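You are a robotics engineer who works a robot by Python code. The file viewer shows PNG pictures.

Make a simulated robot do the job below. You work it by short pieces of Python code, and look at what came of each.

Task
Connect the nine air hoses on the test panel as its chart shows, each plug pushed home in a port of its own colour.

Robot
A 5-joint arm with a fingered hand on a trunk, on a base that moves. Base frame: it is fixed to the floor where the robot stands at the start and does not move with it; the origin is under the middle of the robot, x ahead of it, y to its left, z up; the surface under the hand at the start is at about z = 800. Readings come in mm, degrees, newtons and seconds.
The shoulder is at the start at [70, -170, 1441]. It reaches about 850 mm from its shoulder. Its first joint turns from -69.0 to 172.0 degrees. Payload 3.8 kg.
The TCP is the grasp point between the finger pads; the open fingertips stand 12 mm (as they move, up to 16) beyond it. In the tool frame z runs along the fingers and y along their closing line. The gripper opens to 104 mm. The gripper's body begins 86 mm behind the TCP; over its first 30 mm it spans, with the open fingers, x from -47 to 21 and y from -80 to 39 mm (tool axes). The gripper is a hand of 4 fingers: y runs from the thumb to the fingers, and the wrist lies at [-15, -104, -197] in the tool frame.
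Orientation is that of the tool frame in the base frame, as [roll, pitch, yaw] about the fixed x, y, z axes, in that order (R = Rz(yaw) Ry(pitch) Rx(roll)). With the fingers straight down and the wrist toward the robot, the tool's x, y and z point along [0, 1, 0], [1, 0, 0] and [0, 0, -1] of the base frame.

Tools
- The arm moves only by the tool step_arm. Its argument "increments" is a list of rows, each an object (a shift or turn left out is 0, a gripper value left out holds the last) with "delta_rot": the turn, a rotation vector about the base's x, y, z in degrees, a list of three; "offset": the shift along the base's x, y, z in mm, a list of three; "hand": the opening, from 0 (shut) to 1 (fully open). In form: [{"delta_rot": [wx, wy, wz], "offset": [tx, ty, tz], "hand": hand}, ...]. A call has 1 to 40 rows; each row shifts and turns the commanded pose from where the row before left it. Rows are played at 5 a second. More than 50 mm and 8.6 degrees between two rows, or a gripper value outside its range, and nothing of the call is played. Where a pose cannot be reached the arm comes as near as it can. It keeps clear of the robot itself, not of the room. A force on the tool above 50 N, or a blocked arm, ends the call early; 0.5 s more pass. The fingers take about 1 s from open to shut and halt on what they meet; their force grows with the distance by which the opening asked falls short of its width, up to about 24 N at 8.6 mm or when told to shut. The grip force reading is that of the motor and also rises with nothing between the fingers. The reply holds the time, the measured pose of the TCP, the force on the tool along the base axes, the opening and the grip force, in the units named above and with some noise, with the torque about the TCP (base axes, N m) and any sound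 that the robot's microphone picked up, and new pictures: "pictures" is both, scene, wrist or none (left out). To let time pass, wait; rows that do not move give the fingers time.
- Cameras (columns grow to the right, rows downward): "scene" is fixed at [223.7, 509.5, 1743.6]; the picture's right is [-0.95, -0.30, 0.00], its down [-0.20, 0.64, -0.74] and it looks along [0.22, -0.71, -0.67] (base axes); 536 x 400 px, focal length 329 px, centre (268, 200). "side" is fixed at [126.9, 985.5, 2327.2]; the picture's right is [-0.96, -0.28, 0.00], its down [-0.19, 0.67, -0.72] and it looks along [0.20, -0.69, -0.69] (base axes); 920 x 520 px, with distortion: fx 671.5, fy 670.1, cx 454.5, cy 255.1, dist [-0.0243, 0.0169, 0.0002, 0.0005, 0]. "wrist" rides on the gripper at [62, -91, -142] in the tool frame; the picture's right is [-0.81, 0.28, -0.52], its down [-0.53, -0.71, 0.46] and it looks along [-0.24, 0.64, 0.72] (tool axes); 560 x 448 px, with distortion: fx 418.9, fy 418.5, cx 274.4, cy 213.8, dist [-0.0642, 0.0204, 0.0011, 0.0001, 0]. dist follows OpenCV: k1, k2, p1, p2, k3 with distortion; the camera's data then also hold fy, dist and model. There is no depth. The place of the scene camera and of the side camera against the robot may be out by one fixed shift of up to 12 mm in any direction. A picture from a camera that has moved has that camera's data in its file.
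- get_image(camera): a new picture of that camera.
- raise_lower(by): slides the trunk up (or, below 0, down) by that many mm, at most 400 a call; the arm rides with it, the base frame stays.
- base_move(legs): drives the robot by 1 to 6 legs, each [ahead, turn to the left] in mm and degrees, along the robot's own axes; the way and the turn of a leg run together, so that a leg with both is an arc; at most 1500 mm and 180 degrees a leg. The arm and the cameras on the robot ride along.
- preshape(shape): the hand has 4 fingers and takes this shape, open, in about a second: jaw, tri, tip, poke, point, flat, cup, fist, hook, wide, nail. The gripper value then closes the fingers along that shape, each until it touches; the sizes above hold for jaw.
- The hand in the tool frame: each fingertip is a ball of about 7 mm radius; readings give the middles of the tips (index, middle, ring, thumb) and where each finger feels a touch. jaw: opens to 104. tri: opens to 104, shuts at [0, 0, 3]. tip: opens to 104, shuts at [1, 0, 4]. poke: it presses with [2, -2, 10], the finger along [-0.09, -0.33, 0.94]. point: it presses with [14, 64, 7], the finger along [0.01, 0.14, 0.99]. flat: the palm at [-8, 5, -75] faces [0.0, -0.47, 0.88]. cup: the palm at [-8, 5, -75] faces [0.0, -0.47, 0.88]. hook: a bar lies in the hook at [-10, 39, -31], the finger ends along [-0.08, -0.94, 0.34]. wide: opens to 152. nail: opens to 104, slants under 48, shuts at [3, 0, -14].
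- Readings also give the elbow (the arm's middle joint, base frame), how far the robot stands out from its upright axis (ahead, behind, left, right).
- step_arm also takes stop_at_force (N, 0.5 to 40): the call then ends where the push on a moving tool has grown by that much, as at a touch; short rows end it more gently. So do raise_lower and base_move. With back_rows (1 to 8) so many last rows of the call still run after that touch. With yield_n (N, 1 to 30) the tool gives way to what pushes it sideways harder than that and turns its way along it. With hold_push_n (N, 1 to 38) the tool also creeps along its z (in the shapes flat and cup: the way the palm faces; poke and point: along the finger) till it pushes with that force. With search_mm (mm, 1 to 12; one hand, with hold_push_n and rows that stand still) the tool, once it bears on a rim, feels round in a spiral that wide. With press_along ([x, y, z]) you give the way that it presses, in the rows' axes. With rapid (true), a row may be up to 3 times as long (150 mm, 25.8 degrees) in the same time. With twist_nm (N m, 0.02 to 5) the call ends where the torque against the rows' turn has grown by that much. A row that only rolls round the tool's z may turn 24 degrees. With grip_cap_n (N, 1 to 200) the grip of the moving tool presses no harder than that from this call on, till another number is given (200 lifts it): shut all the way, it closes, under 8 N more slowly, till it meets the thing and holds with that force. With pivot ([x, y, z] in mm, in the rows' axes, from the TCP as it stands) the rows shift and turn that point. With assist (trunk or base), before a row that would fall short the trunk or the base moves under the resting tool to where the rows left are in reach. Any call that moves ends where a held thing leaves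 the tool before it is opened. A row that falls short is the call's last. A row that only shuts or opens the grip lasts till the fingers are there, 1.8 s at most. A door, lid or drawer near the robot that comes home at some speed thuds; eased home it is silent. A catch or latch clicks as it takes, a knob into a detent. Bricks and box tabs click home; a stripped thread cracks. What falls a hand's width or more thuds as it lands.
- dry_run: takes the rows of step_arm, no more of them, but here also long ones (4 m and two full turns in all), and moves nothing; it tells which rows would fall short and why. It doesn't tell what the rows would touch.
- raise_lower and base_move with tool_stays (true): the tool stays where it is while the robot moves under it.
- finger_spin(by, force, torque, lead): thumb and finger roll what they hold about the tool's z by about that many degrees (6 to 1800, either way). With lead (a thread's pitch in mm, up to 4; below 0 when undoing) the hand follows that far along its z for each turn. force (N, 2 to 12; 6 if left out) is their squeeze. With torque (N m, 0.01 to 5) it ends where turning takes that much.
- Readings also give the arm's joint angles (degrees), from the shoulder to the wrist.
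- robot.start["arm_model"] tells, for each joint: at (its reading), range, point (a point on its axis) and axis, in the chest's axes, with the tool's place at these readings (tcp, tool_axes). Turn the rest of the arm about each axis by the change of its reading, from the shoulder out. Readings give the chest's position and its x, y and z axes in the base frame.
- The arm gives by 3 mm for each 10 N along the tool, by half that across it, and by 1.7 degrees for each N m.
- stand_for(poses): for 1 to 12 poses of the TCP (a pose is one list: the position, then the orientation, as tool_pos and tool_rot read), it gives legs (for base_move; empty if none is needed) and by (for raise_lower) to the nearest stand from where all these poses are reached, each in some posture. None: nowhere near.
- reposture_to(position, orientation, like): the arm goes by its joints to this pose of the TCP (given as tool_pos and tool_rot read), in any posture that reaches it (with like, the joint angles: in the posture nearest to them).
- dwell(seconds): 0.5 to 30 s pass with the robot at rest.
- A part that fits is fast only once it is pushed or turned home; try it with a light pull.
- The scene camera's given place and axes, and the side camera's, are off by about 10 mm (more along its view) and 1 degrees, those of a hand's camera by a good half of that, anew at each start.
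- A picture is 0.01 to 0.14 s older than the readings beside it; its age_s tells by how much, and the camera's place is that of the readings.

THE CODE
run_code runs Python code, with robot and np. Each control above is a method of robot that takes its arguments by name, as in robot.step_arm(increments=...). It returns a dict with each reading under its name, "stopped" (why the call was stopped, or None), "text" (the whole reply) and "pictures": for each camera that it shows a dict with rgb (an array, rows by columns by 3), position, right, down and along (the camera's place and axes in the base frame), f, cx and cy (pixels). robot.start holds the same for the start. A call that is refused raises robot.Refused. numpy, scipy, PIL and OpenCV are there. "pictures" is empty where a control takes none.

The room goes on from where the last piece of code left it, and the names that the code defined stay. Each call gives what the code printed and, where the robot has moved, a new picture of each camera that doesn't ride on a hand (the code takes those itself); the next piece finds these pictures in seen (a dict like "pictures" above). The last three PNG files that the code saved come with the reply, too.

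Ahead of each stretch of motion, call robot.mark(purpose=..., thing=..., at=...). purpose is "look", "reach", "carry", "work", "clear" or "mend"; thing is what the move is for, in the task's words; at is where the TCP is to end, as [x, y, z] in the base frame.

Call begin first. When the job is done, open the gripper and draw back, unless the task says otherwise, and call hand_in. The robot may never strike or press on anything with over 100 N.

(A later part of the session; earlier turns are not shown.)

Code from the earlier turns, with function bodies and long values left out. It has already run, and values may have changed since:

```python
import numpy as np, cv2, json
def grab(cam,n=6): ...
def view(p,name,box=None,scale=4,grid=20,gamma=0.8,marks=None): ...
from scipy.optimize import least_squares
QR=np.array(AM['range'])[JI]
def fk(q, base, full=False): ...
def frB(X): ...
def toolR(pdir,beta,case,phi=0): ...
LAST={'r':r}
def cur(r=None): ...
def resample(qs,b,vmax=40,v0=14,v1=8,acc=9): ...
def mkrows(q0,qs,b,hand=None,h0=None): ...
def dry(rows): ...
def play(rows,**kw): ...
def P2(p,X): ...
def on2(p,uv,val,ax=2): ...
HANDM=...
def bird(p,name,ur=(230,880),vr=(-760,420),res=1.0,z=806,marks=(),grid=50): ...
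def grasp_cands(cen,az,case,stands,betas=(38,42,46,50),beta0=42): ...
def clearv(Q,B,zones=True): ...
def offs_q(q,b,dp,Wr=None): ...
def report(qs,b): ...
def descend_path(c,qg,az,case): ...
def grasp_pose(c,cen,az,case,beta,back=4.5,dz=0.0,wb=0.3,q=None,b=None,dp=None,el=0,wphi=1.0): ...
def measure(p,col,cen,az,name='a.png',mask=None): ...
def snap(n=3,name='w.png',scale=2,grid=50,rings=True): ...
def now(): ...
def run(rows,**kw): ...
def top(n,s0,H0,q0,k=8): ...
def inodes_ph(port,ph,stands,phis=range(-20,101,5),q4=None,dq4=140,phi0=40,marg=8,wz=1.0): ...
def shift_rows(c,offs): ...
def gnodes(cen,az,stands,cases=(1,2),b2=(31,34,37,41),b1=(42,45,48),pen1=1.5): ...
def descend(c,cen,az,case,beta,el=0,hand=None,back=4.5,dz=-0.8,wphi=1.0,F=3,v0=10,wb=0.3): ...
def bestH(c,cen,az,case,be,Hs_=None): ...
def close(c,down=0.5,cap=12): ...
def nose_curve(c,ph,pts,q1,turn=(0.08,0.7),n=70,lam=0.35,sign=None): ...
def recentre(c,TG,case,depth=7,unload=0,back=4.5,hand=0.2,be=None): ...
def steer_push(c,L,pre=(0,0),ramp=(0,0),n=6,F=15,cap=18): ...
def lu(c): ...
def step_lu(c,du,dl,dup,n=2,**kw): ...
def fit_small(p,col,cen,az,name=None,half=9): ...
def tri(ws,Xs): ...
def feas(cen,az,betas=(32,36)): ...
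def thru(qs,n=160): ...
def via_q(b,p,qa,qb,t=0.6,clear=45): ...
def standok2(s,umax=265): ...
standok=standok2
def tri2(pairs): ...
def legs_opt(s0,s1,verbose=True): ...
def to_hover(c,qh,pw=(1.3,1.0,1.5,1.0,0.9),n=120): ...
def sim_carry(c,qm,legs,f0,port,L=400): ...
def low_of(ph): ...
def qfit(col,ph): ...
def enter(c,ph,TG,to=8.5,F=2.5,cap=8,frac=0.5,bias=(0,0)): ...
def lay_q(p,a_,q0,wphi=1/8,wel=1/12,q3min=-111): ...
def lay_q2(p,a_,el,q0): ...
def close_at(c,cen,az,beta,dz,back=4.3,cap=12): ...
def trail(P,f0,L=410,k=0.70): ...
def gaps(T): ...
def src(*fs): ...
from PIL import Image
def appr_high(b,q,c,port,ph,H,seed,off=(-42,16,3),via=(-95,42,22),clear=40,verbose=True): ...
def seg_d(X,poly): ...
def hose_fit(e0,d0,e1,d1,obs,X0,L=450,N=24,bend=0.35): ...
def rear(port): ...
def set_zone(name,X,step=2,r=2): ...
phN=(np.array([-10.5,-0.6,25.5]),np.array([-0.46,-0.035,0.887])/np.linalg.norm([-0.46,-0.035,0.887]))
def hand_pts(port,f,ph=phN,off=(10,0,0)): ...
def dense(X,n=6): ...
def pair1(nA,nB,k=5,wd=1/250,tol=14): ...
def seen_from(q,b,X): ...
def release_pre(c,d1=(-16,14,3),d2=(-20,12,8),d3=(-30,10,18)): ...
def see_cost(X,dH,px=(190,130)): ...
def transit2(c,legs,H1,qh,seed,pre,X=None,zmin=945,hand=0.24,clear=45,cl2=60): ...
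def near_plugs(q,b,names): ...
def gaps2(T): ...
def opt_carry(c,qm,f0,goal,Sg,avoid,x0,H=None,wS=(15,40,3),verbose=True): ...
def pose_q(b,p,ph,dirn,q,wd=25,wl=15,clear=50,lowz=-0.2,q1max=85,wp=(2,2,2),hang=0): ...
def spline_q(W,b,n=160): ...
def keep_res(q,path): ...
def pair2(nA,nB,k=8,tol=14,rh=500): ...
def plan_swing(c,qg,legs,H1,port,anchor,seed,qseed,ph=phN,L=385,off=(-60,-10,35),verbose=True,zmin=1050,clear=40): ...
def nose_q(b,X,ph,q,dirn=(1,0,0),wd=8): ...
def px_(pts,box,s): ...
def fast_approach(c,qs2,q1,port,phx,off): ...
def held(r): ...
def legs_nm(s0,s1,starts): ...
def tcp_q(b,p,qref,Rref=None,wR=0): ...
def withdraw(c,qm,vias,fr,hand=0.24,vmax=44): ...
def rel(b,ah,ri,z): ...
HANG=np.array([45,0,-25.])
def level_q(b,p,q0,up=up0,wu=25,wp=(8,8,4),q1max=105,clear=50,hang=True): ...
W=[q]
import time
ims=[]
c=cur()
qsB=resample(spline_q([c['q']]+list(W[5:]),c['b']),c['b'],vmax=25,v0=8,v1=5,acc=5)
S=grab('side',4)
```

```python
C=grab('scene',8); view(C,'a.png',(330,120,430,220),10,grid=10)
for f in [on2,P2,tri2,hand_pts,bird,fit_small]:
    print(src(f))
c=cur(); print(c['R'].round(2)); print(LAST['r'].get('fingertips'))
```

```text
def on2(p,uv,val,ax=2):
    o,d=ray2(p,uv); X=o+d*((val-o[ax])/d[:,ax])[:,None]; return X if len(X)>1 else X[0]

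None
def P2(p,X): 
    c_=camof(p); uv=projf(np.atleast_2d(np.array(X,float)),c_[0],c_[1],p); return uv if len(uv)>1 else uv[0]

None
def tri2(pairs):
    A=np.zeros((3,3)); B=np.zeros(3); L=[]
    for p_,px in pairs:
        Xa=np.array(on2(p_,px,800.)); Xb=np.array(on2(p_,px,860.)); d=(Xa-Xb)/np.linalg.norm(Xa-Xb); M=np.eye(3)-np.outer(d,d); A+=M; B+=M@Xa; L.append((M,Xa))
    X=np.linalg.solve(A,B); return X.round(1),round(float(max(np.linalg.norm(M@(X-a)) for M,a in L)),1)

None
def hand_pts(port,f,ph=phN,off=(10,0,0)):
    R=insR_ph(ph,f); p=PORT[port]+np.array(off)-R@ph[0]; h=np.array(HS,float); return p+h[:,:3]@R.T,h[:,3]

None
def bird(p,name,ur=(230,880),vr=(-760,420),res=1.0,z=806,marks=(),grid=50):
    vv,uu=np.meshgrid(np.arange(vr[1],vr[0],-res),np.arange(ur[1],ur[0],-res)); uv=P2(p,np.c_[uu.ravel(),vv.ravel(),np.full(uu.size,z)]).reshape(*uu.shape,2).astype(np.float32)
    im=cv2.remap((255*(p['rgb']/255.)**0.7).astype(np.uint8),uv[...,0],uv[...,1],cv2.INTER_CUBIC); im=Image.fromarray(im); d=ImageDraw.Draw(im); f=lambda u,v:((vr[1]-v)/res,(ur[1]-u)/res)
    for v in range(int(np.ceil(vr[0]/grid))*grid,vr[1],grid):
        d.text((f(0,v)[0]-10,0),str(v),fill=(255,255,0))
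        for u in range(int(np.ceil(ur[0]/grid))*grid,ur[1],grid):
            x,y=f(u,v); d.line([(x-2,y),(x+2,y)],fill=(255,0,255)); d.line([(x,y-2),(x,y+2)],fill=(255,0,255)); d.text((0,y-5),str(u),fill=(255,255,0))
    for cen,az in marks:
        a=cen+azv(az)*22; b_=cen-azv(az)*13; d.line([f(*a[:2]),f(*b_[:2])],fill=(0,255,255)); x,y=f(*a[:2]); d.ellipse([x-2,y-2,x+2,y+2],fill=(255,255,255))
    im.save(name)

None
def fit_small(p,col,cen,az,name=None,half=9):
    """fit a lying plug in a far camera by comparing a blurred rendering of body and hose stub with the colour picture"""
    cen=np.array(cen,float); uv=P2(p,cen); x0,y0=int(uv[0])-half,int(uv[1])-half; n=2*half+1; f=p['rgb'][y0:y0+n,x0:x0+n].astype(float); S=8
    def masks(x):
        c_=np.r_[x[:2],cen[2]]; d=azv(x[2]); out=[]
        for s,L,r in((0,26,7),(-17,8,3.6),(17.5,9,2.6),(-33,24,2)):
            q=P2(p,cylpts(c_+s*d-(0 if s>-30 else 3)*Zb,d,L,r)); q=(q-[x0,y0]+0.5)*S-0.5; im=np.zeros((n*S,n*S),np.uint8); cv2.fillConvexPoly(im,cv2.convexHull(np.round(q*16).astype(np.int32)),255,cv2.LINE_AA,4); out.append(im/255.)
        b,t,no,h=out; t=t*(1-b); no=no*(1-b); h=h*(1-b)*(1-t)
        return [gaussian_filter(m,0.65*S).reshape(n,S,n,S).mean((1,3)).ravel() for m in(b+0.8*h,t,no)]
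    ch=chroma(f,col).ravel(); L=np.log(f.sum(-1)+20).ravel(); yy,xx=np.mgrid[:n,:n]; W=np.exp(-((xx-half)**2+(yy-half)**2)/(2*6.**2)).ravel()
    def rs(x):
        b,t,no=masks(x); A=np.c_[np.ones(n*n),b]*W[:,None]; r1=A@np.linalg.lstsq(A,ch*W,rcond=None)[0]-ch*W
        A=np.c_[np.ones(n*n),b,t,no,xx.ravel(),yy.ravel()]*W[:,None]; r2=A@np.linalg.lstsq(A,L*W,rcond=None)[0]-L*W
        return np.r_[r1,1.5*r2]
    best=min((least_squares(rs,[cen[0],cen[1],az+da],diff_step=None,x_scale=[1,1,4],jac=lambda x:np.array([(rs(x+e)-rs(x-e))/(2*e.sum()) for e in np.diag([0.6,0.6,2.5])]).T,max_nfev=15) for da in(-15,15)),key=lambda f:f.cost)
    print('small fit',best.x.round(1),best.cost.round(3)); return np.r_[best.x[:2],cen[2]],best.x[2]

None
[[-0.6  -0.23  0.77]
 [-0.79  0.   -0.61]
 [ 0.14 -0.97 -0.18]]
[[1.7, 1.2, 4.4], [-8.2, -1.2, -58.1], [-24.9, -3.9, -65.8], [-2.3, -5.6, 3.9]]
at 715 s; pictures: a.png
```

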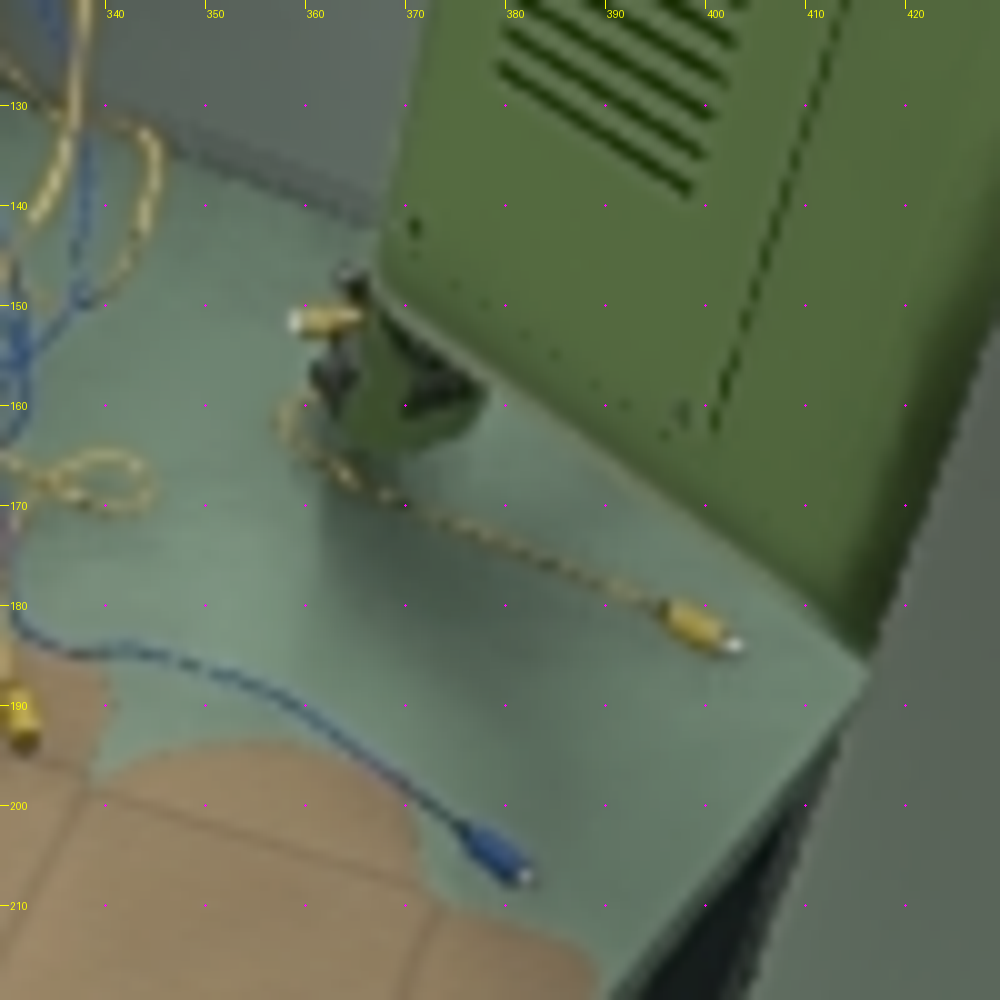

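```python
F0=on2(C,(399,182.3),807.); print(F0,on2(C,(403,184),807.),on2(C,(395,180.3),807.))
cenF,azF=fit_small(C,'y',F0,175)
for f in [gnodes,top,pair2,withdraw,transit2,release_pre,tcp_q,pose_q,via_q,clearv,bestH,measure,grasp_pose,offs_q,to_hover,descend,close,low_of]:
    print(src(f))
```

```text
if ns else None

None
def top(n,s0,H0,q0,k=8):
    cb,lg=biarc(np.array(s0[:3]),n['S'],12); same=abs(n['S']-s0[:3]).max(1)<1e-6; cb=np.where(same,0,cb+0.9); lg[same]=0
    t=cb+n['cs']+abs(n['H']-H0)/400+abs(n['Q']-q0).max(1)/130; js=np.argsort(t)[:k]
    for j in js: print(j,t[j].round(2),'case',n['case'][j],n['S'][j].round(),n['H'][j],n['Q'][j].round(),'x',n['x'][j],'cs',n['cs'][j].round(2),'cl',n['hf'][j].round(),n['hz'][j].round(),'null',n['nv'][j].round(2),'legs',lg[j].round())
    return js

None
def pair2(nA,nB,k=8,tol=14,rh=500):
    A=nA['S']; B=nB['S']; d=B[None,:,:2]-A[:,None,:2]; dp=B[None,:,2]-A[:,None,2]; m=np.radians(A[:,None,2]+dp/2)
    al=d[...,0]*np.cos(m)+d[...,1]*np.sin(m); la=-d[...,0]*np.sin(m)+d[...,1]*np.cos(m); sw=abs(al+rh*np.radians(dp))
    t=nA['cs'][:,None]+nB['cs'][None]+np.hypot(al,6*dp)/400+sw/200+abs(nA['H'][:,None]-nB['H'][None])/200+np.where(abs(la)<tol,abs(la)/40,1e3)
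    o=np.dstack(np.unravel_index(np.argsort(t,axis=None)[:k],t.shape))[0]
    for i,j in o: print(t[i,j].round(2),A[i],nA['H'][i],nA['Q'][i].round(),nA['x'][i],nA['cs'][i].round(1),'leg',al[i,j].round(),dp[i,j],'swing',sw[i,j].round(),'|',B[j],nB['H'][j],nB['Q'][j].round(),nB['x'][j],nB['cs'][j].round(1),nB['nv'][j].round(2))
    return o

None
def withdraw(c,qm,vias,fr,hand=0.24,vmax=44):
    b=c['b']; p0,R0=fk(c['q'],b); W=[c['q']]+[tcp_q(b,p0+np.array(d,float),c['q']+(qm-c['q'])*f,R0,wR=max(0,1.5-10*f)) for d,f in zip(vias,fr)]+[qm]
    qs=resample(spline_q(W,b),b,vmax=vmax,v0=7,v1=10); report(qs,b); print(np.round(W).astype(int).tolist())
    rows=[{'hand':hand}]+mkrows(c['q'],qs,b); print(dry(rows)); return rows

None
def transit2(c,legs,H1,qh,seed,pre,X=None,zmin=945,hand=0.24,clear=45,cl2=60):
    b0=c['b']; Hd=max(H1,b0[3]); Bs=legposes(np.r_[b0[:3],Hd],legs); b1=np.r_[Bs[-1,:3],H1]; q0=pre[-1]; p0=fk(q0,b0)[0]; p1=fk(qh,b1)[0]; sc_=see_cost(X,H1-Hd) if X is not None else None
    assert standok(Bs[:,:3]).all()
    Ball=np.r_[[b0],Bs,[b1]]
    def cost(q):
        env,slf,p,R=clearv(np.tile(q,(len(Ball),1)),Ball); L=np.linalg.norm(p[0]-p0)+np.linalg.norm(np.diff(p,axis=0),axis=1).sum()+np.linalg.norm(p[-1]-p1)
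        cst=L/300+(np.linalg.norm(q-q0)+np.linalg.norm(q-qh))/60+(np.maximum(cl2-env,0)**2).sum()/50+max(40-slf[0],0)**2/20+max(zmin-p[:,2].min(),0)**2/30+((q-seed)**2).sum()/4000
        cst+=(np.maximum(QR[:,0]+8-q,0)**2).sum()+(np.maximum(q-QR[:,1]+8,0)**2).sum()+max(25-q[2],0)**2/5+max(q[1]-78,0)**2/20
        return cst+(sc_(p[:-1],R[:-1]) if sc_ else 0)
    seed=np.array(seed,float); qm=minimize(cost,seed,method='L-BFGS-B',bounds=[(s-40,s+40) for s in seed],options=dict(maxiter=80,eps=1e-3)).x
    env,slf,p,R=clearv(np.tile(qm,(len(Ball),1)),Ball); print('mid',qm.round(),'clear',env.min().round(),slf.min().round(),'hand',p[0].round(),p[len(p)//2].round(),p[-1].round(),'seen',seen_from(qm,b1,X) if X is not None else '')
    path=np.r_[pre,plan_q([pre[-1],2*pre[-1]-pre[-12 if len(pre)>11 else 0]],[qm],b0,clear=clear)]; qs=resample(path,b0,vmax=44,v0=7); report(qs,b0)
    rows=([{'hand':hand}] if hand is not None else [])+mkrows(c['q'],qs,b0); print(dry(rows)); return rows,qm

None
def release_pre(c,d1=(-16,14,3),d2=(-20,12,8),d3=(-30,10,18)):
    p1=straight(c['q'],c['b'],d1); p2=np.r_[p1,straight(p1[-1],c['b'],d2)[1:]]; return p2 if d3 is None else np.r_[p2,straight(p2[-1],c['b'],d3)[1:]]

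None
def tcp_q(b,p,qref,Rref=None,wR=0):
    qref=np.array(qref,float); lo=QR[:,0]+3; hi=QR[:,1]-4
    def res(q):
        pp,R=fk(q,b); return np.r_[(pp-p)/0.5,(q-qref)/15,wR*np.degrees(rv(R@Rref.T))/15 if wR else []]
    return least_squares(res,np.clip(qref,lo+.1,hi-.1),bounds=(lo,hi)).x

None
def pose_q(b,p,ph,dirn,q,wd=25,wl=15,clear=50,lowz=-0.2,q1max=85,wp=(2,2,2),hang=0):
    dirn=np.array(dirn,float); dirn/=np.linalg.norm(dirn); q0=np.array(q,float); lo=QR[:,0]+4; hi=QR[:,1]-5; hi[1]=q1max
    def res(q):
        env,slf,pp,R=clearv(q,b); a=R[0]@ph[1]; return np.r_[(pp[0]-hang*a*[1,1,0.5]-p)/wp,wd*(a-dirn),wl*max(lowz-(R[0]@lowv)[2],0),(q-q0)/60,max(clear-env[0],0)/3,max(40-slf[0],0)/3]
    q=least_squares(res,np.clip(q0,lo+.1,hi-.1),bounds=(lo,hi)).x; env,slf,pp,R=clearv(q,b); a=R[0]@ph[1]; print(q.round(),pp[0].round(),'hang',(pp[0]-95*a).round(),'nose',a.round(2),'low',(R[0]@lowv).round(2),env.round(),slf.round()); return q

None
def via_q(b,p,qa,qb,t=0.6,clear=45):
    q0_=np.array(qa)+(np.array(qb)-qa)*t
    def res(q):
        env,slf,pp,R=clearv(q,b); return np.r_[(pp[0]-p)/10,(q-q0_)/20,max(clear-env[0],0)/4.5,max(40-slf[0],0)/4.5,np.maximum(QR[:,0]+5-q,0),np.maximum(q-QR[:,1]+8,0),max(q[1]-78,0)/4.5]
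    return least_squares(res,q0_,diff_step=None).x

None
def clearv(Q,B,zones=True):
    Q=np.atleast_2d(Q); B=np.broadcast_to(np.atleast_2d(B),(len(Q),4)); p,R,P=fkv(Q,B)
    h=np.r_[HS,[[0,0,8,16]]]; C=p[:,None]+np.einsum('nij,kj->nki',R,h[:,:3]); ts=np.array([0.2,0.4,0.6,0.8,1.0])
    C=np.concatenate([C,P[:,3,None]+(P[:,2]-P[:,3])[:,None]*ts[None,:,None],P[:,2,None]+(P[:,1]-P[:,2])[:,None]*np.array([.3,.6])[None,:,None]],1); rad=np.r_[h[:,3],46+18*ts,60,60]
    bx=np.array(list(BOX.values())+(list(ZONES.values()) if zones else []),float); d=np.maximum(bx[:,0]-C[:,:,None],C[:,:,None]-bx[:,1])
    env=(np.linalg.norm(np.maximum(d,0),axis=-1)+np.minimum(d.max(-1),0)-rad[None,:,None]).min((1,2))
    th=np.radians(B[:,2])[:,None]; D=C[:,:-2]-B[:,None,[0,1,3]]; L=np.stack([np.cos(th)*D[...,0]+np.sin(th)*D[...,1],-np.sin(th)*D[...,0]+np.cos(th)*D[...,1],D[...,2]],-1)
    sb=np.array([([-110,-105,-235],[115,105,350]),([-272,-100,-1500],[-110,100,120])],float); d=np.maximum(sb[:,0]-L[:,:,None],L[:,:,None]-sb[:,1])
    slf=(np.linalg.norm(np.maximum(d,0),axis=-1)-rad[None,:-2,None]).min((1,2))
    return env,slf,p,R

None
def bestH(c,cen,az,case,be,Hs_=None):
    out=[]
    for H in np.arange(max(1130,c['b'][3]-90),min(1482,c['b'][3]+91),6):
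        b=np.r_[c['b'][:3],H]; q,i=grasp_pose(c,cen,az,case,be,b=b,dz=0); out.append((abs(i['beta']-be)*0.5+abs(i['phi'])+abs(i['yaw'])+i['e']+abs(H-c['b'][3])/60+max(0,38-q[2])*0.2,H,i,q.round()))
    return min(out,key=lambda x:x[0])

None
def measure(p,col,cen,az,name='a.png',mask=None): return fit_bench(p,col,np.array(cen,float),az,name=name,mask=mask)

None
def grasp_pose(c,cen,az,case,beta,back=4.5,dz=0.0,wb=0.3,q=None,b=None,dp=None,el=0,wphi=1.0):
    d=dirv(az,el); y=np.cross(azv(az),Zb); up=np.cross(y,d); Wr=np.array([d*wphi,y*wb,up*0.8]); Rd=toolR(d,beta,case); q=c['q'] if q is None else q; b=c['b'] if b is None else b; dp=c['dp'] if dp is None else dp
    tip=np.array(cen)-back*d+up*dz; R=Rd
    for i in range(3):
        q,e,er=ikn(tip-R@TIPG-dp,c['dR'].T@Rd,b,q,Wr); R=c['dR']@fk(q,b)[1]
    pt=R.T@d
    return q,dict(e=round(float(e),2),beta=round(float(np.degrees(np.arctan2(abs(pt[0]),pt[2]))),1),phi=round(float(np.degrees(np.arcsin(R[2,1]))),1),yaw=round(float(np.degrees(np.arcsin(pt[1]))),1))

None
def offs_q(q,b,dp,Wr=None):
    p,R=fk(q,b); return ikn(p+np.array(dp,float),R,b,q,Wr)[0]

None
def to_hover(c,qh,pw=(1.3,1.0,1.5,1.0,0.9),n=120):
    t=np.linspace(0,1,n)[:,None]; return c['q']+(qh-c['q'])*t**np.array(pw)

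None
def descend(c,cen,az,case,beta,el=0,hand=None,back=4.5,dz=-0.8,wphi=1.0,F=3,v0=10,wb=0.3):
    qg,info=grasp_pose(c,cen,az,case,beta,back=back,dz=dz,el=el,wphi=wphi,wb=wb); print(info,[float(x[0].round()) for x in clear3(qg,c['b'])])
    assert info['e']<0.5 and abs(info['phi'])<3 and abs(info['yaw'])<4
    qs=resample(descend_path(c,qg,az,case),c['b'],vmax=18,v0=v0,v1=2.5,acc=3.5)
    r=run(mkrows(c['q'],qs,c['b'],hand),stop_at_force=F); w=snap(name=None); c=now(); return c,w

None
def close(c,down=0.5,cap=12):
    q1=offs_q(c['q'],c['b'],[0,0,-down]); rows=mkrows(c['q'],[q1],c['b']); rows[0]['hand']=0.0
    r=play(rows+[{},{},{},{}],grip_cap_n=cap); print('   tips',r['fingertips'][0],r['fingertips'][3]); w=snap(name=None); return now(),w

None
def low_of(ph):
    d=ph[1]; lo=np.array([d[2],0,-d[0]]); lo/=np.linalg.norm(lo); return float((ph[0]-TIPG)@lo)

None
at 715 s; pictures: none, as the robot has not moved
```

```python
c=now()
st=np.array([(u,v,ps) for u in range(60,261,20) for v in range(-480,-79,20) for ps in range(-30,71,5)],float); st=st[standok(st)]; print(len(st))
nG=gnodes(cenF,azF,st,cases=(2,),b2=(30,32))
js=top(nG,c['b'][:3],c['b'][3],c['q'],k=10)
stI=np.array([(u,v,ps) for u in range(40,261,20) for v in range(-440,41,20) for ps in range(-30,61,5)],float); stI=stI[standok(stI)]
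nI=inodes_ph('Ay',phN,stI)
print(len(nG['S']),len(nI['S']))
o=pair2(nG,nI,k=12)
```

```text
3493
52 6.09 case 2 [ 180. -100.    5.] 1340.0 [  -4.   42.   56. -107.   64.] x 32 cs 2.58 cl 18.0 41.0 null [-0.11  0.02  0.11  0.5  -0.84 -0.19] legs [31. 13. 18. 13.]
47 6.12 case 2 [ 220. -120.    5.] 1364.0 [  -9.   39.   57. -106.   67.] x 30 cs 2.43 cl 17.0 36.0 null [ 0.09 -0.01 -0.11 -0.53  0.79  0.31] legs [70.  0. 22. 26.]
48 6.15 case 2 [ 260. -100.    0.] 1356.0 [ -12.   40.   63. -105.   67.] x 32 cs 2.49 cl 18.0 41.0 null [ 0.08 -0.   -0.11 -0.55  0.78  0.3 ] legs [ 19.  17. 109.   4.]
38 6.15 case 2 [ 260. -140.    5.] 1396.0 [ -13.   35.   56. -102.   71.] x 30 cs 2.3 cl 16.0 36.0 null [ 0.07  0.   -0.11 -0.55  0.72  0.41] legs [135.   0.   2.  26.]
59 6.16 case 2 [ 200. -100.    5.] 1348.0 [  -5.   41.   54. -106.   64.] x 30 cs 2.65 cl 16.0 36.0 null [ 0.1  -0.02 -0.11 -0.49  0.84  0.21] legs [28. 13. 40. 13.]
51 6.16 case 2 [ 240. -120.    5.] 1380.0 [ -10.   38.   55. -102.   68.] x 30 cs 2.55 cl 17.0 36.0 null [ 0.08 -0.01 -0.11 -0.53  0.78  0.33] legs [94.  8. 18. 17.]
34 6.22 case 2 [ 240. -140.    5.] 1380.0 [ -12.   37.   59. -106.   70.] x 30 cs 2.22 cl 17.0 36.0 null [ 0.08  0.01 -0.11 -0.55  0.74  0.39] legs [110.  -8.   8.  34.]
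61 6.29 case 2 [ 260. -120.    5.] 1396.0 [-11.  37.  51. -99.  70.] x 30 cs 2.7 cl 16.0 36.0 null [ 0.07 -0.01 -0.12 -0.53  0.77  0.34] legs [88.  8. 43. 17.]
45 6.31 case 2 [ 200. -120.    5.] 1364.0 [  -6.   39.   56. -106.   67.] x 32 cs 2.43 cl 17.0 41.0 null [ 0.09 -0.01 -0.11 -0.53  0.79  0.29] legs [60. -8. 14. 34.]
64 6.34 case 2 [ 220. -100.    5.] 1364.0 [  -7.   40.   52. -102.   65.] x 30 cs 2.82 cl 16.0 36.0 null [ 0.09 -0.02 -0.12 -0.5   0.84  0.23] legs [26. 13. 63. 13.]
119 2589
1.39 [ 240. -360.   20.] 1476.0 [ -15.   16.   56. -106.   93.] 30 0.4 leg -45.0 10.0 swing 43.0 | [ 200. -380.   30.] 1436.0 [ -8.   4.  89. -30. -96.] 30 0.4 [ 0.03 -0.05  0.    0.53  0.37  0.76]
1.41 [ 240. -360.   20.] 1476.0 [ -15.   16.   56. -106.   93.] 30 0.4 leg 0.0 -5.0 swing 44.0 | [ 240. -360.   15.] 1404.0 [  -9.  -12.   96.  -39. -123.] 35 0.4 [ 0.01 -0.07 -0.01  0.69 -0.02  0.73]
1.48 [ 240. -360.   20.] 1476.0 [ -15.   16.   56. -106.   93.] 30 0.4 leg -63.0 -5.0 swing 107.0 | [ 180. -380.   15.] 1476.0 [   6.   -9.   65.  -23. -119.] 35 0.4 [ 0.01 -0.06 -0.01  0.67  0.06  0.74]
1.48 [ 260. -360.   20.] 1476.0 [ -17.   15.   58. -106.   93.] 30 0.4 leg -63.0 10.0 swing 24.0 | [ 200. -380.   30.] 1436.0 [ -8.   4.  89. -30. -96.] 30 0.4 [ 0.03 -0.05  0.    0.53  0.37  0.76]
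1.53 [ 220. -360.   20.] 1476.0 [ -13.   16.   56. -106.   93.] 32 0.5 leg -19.0 0.0 swing 19.0 | [ 200. -360.   20.] 1404.0 [  -5.   -5.   93.  -40. -113.] 35 0.4 [ 0.02 -0.07 -0.01  0.65  0.16  0.75]
1.54 [ 200. -340.   20.] 1476.0 [ -10.   19.   51. -105.   91.] 32 0.8 leg -89.0 10.0 swing 2.0 | [ 120. -380.   30.] 1468.0 [  7.   6.  66. -24. -99.] 35 0.4 [ 0.04 -0.06  0.01  0.55  0.4   0.73]
1.56 [ 220. -360.   20.] 1476.0 [ -13.   16.   56. -106.   93.] 32 0.5 leg 19.0 -5.0 swing 25.0 | [ 240. -360.   15.] 1404.0 [  -9.  -12.   96.  -39. -123.] 35 0.4 [ 0.01 -0.07 -0.01  0.69 -0.02  0.73]
1.58 [ 220. -360.   20.] 1476.0 [ -13.   16.   56. -106.   93.] 32 0.5 leg -44.0 -5.0 swing 88.0 | [ 180. -380.   15.] 1476.0 [   6.   -9.   65.  -23. -119.] 35 0.4 [ 0.01 -0.06 -0.01  0.67  0.06  0.74]
1.59 [ 220. -360.   20.] 1476.0 [ -13.   16.   56. -106.   93.] 32 0.5 leg 0.0 -5.0 swing 44.0 | [ 220. -360.   15.] 1388.0 [  -6.  -11.   97.  -43. -122.] 35 0.4 [ 0.01 -0.07 -0.01  0.68  0.    0.73]
1.65 [ 260. -360.   20.] 1476.0 [ -17.   15.   58. -106.   93.] 30 0.4 leg -71.0 5.0 swing 27.0 | [ 200. -400.   25.] 1436.0 [  -4.   -3.   85.  -30. -106.] 30 0.4 [ 0.02 -0.06 -0.    0.6   0.22  0.77]
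1.65 [ 220. -340.   20.] 1476.0 [ -11.   18.   51. -105.   90.] 30 0.7 leg -108.0 10.0 swing 20.0 | [ 120. -380.   30.] 1468.0 [  7.   6.  66. -24. -99.] 35 0.4 [ 0.04 -0.06  0.01  0.55  0.4   0.73]
1.66 [ 260. -360.   20.] 1476.0 [ -17.   15.   58. -106.   93.] 30 0.4 leg -19.0 -5.0 swing 63.0 | [ 240. -360.   15.] 1404.0 [  -9.  -12.   96.  -39. -123.] 35 0.4 [ 0.01 -0.07 -0.01  0.69 -0.02  0.73]
at 715 s; pictures: none, as the robot has not moved
```

```python
bird(robot.start['pictures']['side'],'a.png',ur=(200,880),vr=(-620,140),res=0.8,z=802)
S=grab('side',6); bird(S,'b.png',ur=(200,880),vr=(-620,140),res=0.8,z=802)
bird(C,'c.png',ur=(200,880),vr=(-620,140),res=0.8,z=802)
```

```text
at 717 s; pictures: a.png, b.png, c.png
```

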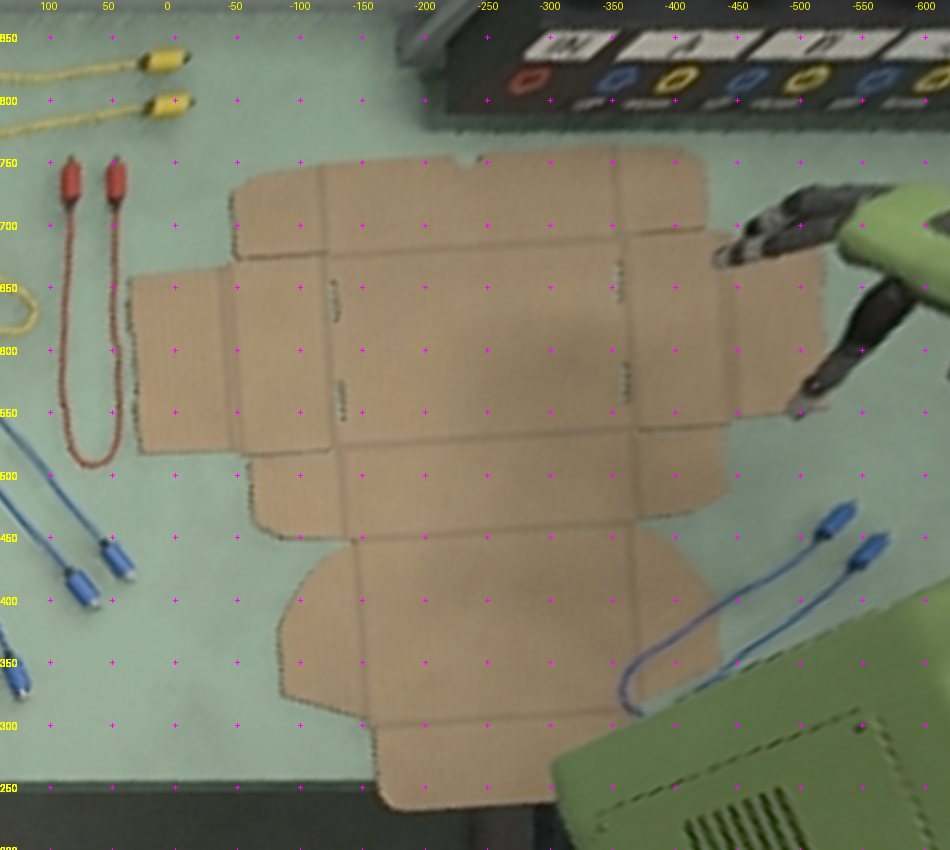

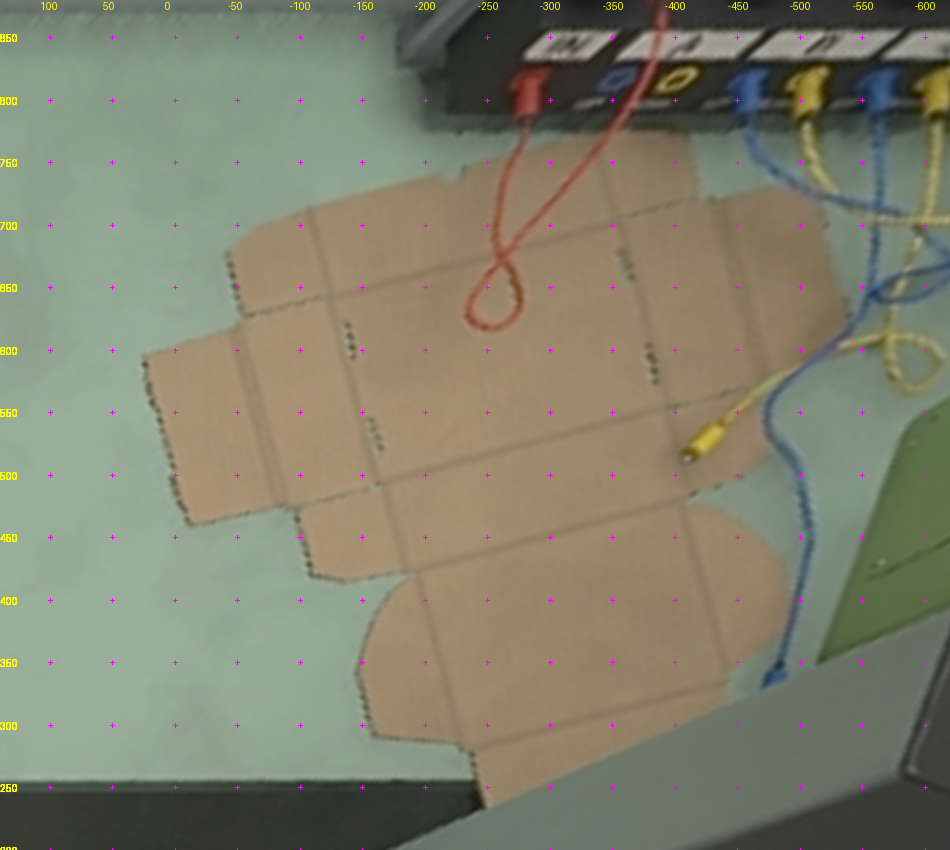

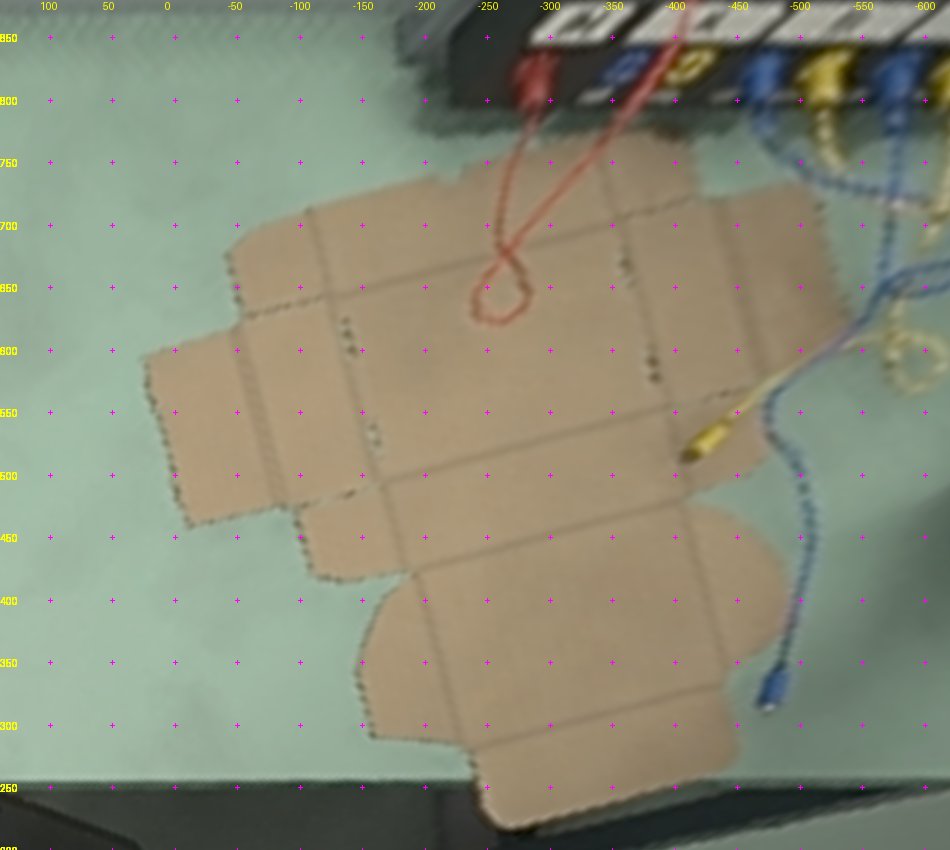

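```python
c=now(); b=c['b']; p0,R0_=fk(c['q'],b); IT=np.array([5,52,3.]); it0=p0+R0_@IT; print(it0)
def tilt_q(q0,X,el):
    def res(q):
        p,R=fk(q,b); return np.r_[(p+R@IT-X)/[4,4,1],(np.degrees(np.arcsin(R[2,2]))-el)/1,(q-q0)/25]
    q=least_squares(res,q0,bounds=(QR[:,0]+3,QR[:,1]-3)).x; env,slf,p,R=clearv(q,b); print(q.round(),p[0].round(),(p[0]+R[0]@IT).round(),R[0].T.round(2).tolist(),env.round()); return q
qa=tilt_q(c['q'],it0+[0,0,2],-30); qb=tilt_q(qa,it0+[-5,5,8],-50); qc=tilt_q(qb,it0+[-25,25,35],-62); qd=tilt_q(qc,it0+[-50,50,110],-60)
```

```text
[ 520.144 -704.118  824.894]
[  37.   17.   22.  -40. -169.] [ 545. -710.  872.] [ 520. -703.  827.] [[-0.65, -0.74, 0.16], [-0.47, 0.23, -0.85], [0.59, -0.63, -0.5]] [52.]
[  46.   16.   11.  -49. -169.] [ 528. -691.  873.] [ 496. -677.  834.] [[-0.68, -0.71, 0.17], [-0.58, 0.38, -0.72], [0.45, -0.59, -0.67]] [52.]
[  50.   16.    9.  -63. -169.] [ 513. -676.  893.] [ 476. -656.  861.] [[-0.69, -0.7, 0.19], [-0.65, 0.49, -0.58], [0.31, -0.52, -0.79]] [70.]
[  59.   18.    5.  -77. -166.] [ 506. -682.  960.] [ 470. -654.  935.] [[-0.76, -0.62, 0.21], [-0.63, 0.63, -0.45], [0.15, -0.48, -0.87]] [74.]
at 717 s; pictures: none, as the robot has not moved
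```

```python
def tilt_q(q0,X,el,q3=26):
    def res(q):
        p,R=fk(q,b); return np.r_[(p+R@IT-X)/[6,6,1],(np.degrees(np.arcsin(R[2,2]))-el)/3,(q-q0)/25,max(q3-q[2],0)*3]
    q=least_squares(res,q0,bounds=(QR[:,0]+3,QR[:,1]-3)).x; env,slf,p,R=clearv(q,b); print(q.round(),p[0].round(),(p[0]+R[0]@IT).round(),R[0].T.round(2).tolist(),env.round()); return q
qa=tilt_q(c['q'],it0+[-10,10,2],-30); qb=tilt_q(qa,it0+[-35,35,12],-48); qc=tilt_q(qb,it0+[-55,55,45],-62); qd=tilt_q(qc,it0+[-75,75,110],-62)
print(QR)
```

```text
[  30.   17.   36.  -46. -169.] [ 537. -699.  872.] [ 510. -694.  827.] [[-0.63, -0.76, 0.18], [-0.48, 0.2, -0.85], [0.61, -0.62, -0.49]] [52.]
[  38.   16.   26.  -61. -169.] [ 518. -681.  874.] [ 483. -667.  837.] [[-0.66, -0.73, 0.2], [-0.62, 0.38, -0.68], [0.42, -0.57, -0.7]] [52.]
[  42.   16.   26.  -76. -169.] [ 501. -665.  899.] [ 462. -645.  870.] [[-0.66, -0.71, 0.23], [-0.7, 0.49, -0.52], [0.26, -0.51, -0.82]] [76.]
[  48.   17.   26.  -94. -162.] [ 483. -659.  955.] [ 445. -629.  935.] [[-0.75, -0.6, 0.28], [-0.66, 0.65, -0.37], [0.04, -0.46, -0.88]] [81.]
[[ -66.  170.]
 [ -23.  147.]
 [   2.  144.]
 [-115.  115.]
 [-172.  172.]]
at 717 s; pictures: none, as the robot has not moved
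```

```python
qs=resample(spline_q([c['q'],qa,qb,qc,qd],b),b,vmax=26,v0=8,v1=8,acc=6); report(qs,b)
rows=[{'hand':0.8}]+mkrows(c['q'],qs,b); print(len(rows),dry(rows))
robot.mark(purpose='clear',thing='let the yellow plug slide off onto the bench',at=list(frB(fk(qd,b)[0])))
r=run(rows)
w=snap(3); C=grab('scene',8); view(C,'a.png',(330,120,430,220),10,grid=10)
```

```text
rows 18 env [45 46 49 51 53 52 51 50 50 52 56 64 75 79 79 81 81 81] self 135.0
  path [[534, -699, 875], [537, -701, 873], [538, -701, 872], [534, -696, 871], [524, -688, 871], [512, -676, 878], [501, -666, 898], [491, -661, 928], [485, -659, 950]] [ 483. -659.  955.]
19 every row is in reach
t 723.9 stopped: None | p [ 483.5 -660.4  956.5] q [  47.    17.2   27.9  -94.4 -162. ] b [ 132.3  -92.   -20.8 1458.9] | F [ 0.2 -0.1 -0.6] w 82.3 g 0.2 | fk err [ 0.3 -1.3  0.3] [-0.  0. -0.]
    {"joints allow a turn about the tool's z of": [0.0, 0.0]}
at 724 s; pictures: scene, side, w.png, a.png
```

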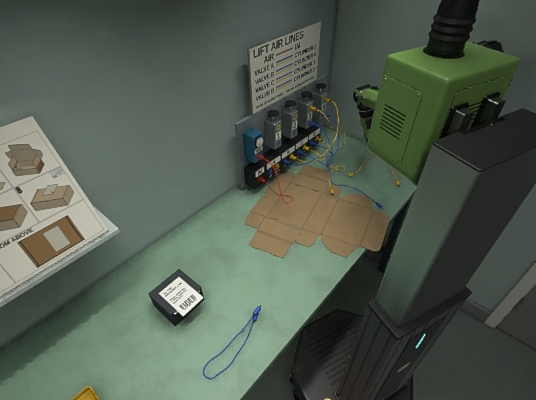

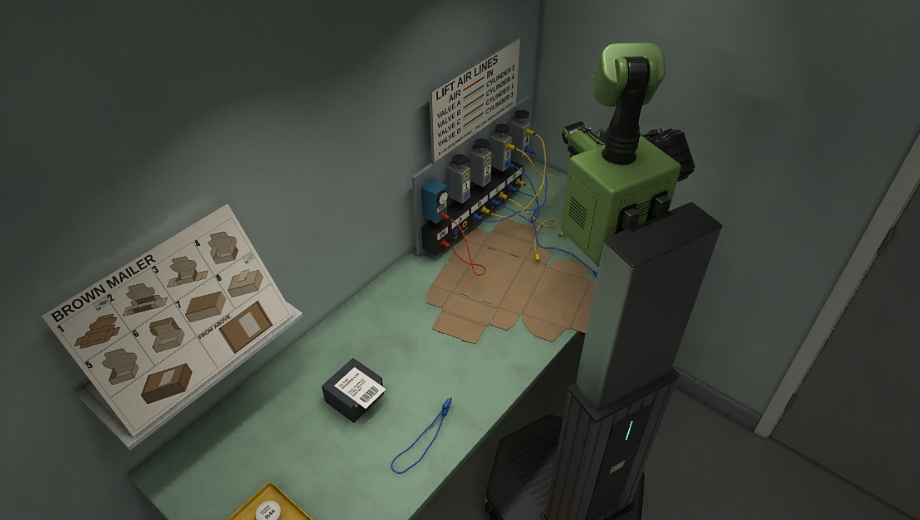

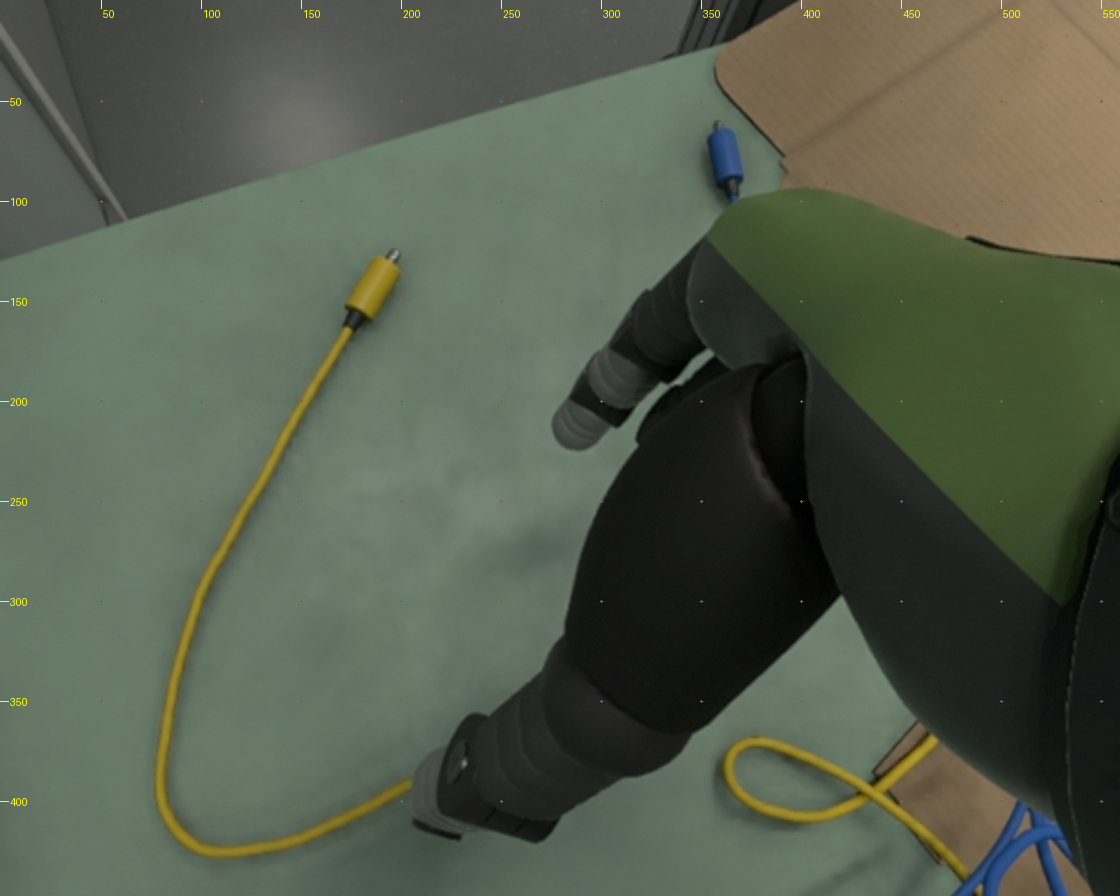

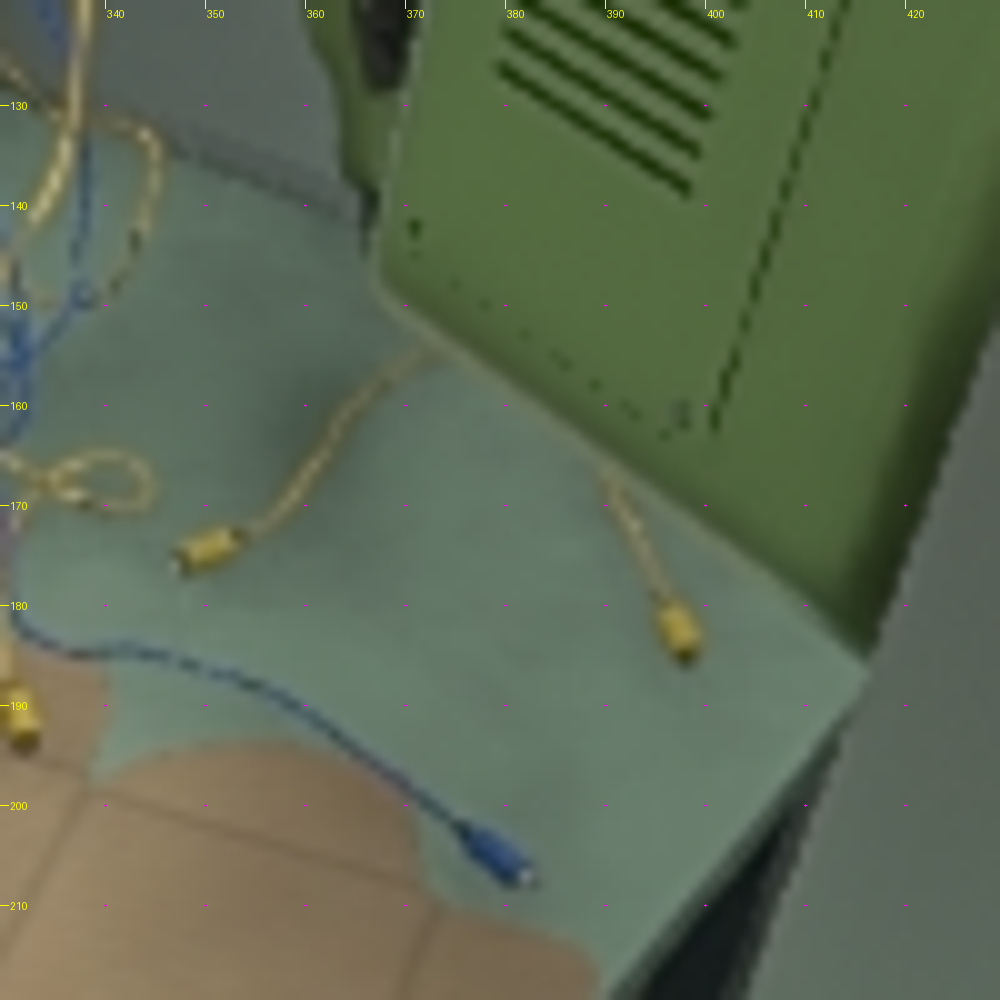

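```python
F0=on2(w,(185.5,143.5),807.); n_=on2(w,(196.5,127),807.); print(F0,n_,np.degrees(np.arctan2(*(n_-F0)[[1,0]])))
mF=measure(w,'y',F0,np.degrees(np.arctan2(*(n_-F0)[[1,0]])),mask=HANDM); print(mF)
G0=on2(C,(350.2,174.6),807.); print(G0); cenG,azG=fit_small(C,'y',G0,45); print(cenG,azG)
B0=on2(w,(362,79),807.); mB=measure(w,'b',B0,150,name='b.png',mask=HANDM); print(mB)
bird(C,'c.png',ur=(240,880),vr=(-860,-200),res=0.8)
```

```text
[ 333.072 -653.385  807.   ] [ 321.31  -638.859  807.   ] 128.9965943000847
bench fit [ 334.  -653.4  130.9   -0.2] n 88 rms 0.35 {'front': -0.02, 'tside': 0.2, 'junc': -0.21, 'tend': -0.87, 'tbase': -0.48, 'side': -0.01, 'rear': 0.06}
(array([ 333.994, -653.352,  807.   ]), np.float64(130.93570248050403))
[ 523.89  -571.991  807.   ]
small fit [ 523.  -574.6   76.5] 2.602
[ 522.968 -574.593  807.   ] 76.5211212057953
bench fit [ 326.8 -471.   162.5   -0.1] n 97 rms 0.49 {'front': 0.1, 'tside': 0.32, 'junc': -0.11, 'tbase': -0.57, 'side': 0.02, 'rear': 0.03}
(array([ 326.804, -470.954,  807.   ]), np.float64(162.5305065458802))
at 724 s; pictures: a.png, b.png, c.png
```

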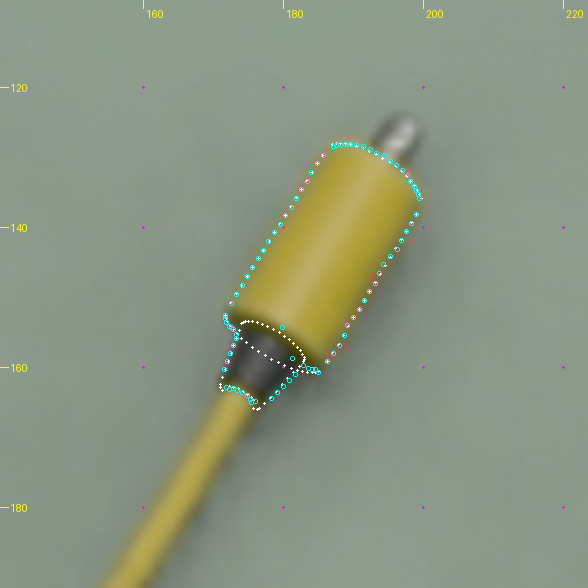

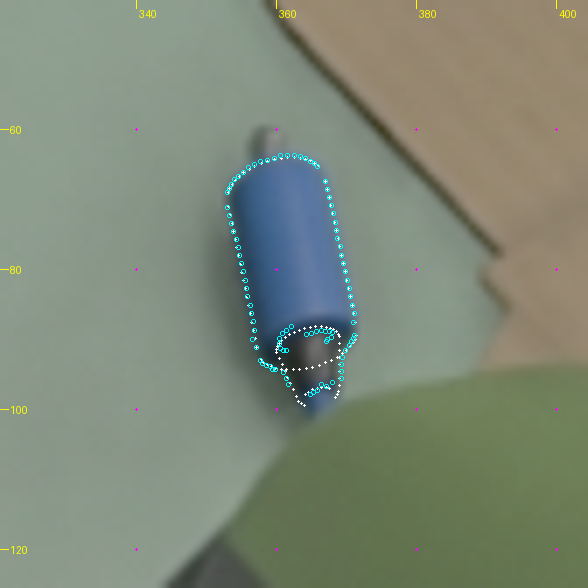

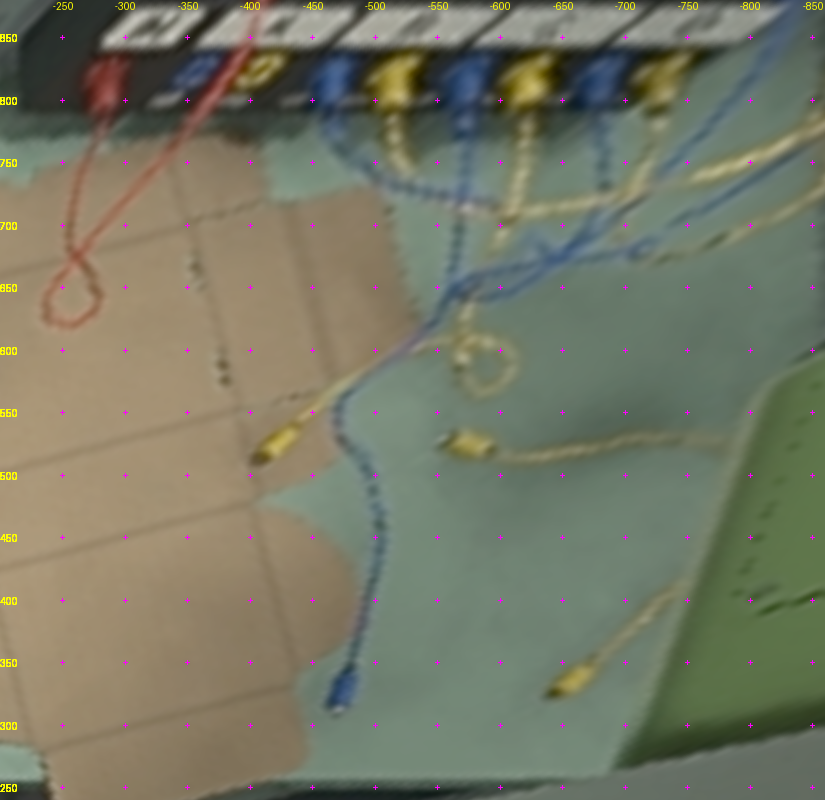

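```python
cenF,azF=mF; cenB1,azB1=mB
st=np.array([(u,v,ps) for u in range(40,281,20) for v in range(-620,101,20) for ps in range(-60,141,5)],float); st=st[standok(st)]; print(len(st),st.min(0),st.max(0))
c=now()
for nm,ce,az in(('G',cenG,azG),('F',cenF,azF)):
    n=gnodes(ce,az,st,cases=(2,),b2=(30,33))
    print(nm,None if n is None else len(n['S']))
    if n is not None:
        js=np.argsort(n['cs'])[:8]
        for j in js: print(n['S'][j],n['H'][j],n['Q'][j].round(),n['x'][j],n['cs'][j].round(2),n['hf'][j].round(),n['hz'][j].round(),n['nv'][j].round(2))
    if nm=='G': nG=n
    else: nF=n
```

```text
7798 [  40. -520.  -60.] [260. 100. 100.]
G None
F None
at 724 s; pictures: none, as the robot has not moved
```

```python
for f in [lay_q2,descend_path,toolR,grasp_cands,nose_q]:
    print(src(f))
for az in range(-180,61,15):
    n=gnodes([500,-590,807],az,np.array([c['b'][:3]]),cases=(2,),b2=(30,))
    if n is not None:
        for j in range(len(n['S'])): print(az,n['H'][j],n['Q'][j].round(),n['cs'][j].round(2))
```

```text
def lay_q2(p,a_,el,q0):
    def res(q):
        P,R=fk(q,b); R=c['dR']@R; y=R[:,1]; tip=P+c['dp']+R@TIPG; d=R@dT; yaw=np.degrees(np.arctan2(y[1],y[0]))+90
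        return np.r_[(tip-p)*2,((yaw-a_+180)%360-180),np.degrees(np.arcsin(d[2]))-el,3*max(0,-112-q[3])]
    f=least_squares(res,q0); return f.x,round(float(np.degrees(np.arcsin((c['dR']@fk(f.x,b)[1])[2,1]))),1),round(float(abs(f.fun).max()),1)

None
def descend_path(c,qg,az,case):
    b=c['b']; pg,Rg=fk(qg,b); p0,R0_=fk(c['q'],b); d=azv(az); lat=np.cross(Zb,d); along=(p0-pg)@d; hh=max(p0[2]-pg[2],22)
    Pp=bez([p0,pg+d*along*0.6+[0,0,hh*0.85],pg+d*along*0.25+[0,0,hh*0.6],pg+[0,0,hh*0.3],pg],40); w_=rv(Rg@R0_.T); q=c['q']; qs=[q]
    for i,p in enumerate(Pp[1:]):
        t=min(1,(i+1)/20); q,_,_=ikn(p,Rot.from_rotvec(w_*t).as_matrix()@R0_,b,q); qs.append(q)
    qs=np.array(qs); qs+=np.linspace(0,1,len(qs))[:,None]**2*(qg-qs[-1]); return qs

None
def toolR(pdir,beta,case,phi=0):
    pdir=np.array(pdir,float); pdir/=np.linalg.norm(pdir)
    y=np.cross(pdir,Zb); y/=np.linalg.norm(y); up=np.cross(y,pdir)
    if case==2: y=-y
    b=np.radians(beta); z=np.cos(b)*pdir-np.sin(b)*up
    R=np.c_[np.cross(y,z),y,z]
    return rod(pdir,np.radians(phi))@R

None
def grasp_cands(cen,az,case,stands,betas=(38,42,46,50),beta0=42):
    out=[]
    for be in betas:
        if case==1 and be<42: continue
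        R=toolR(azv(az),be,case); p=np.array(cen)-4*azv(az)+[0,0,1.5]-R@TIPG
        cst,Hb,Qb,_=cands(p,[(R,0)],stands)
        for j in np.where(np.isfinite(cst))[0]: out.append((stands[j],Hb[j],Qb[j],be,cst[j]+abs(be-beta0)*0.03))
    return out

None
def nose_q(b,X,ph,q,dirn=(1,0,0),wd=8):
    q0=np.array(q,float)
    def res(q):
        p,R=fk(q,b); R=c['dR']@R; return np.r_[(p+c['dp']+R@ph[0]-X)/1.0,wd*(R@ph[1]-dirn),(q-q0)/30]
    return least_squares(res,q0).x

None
at 724 s; pictures: none, as the robot has not moved
```

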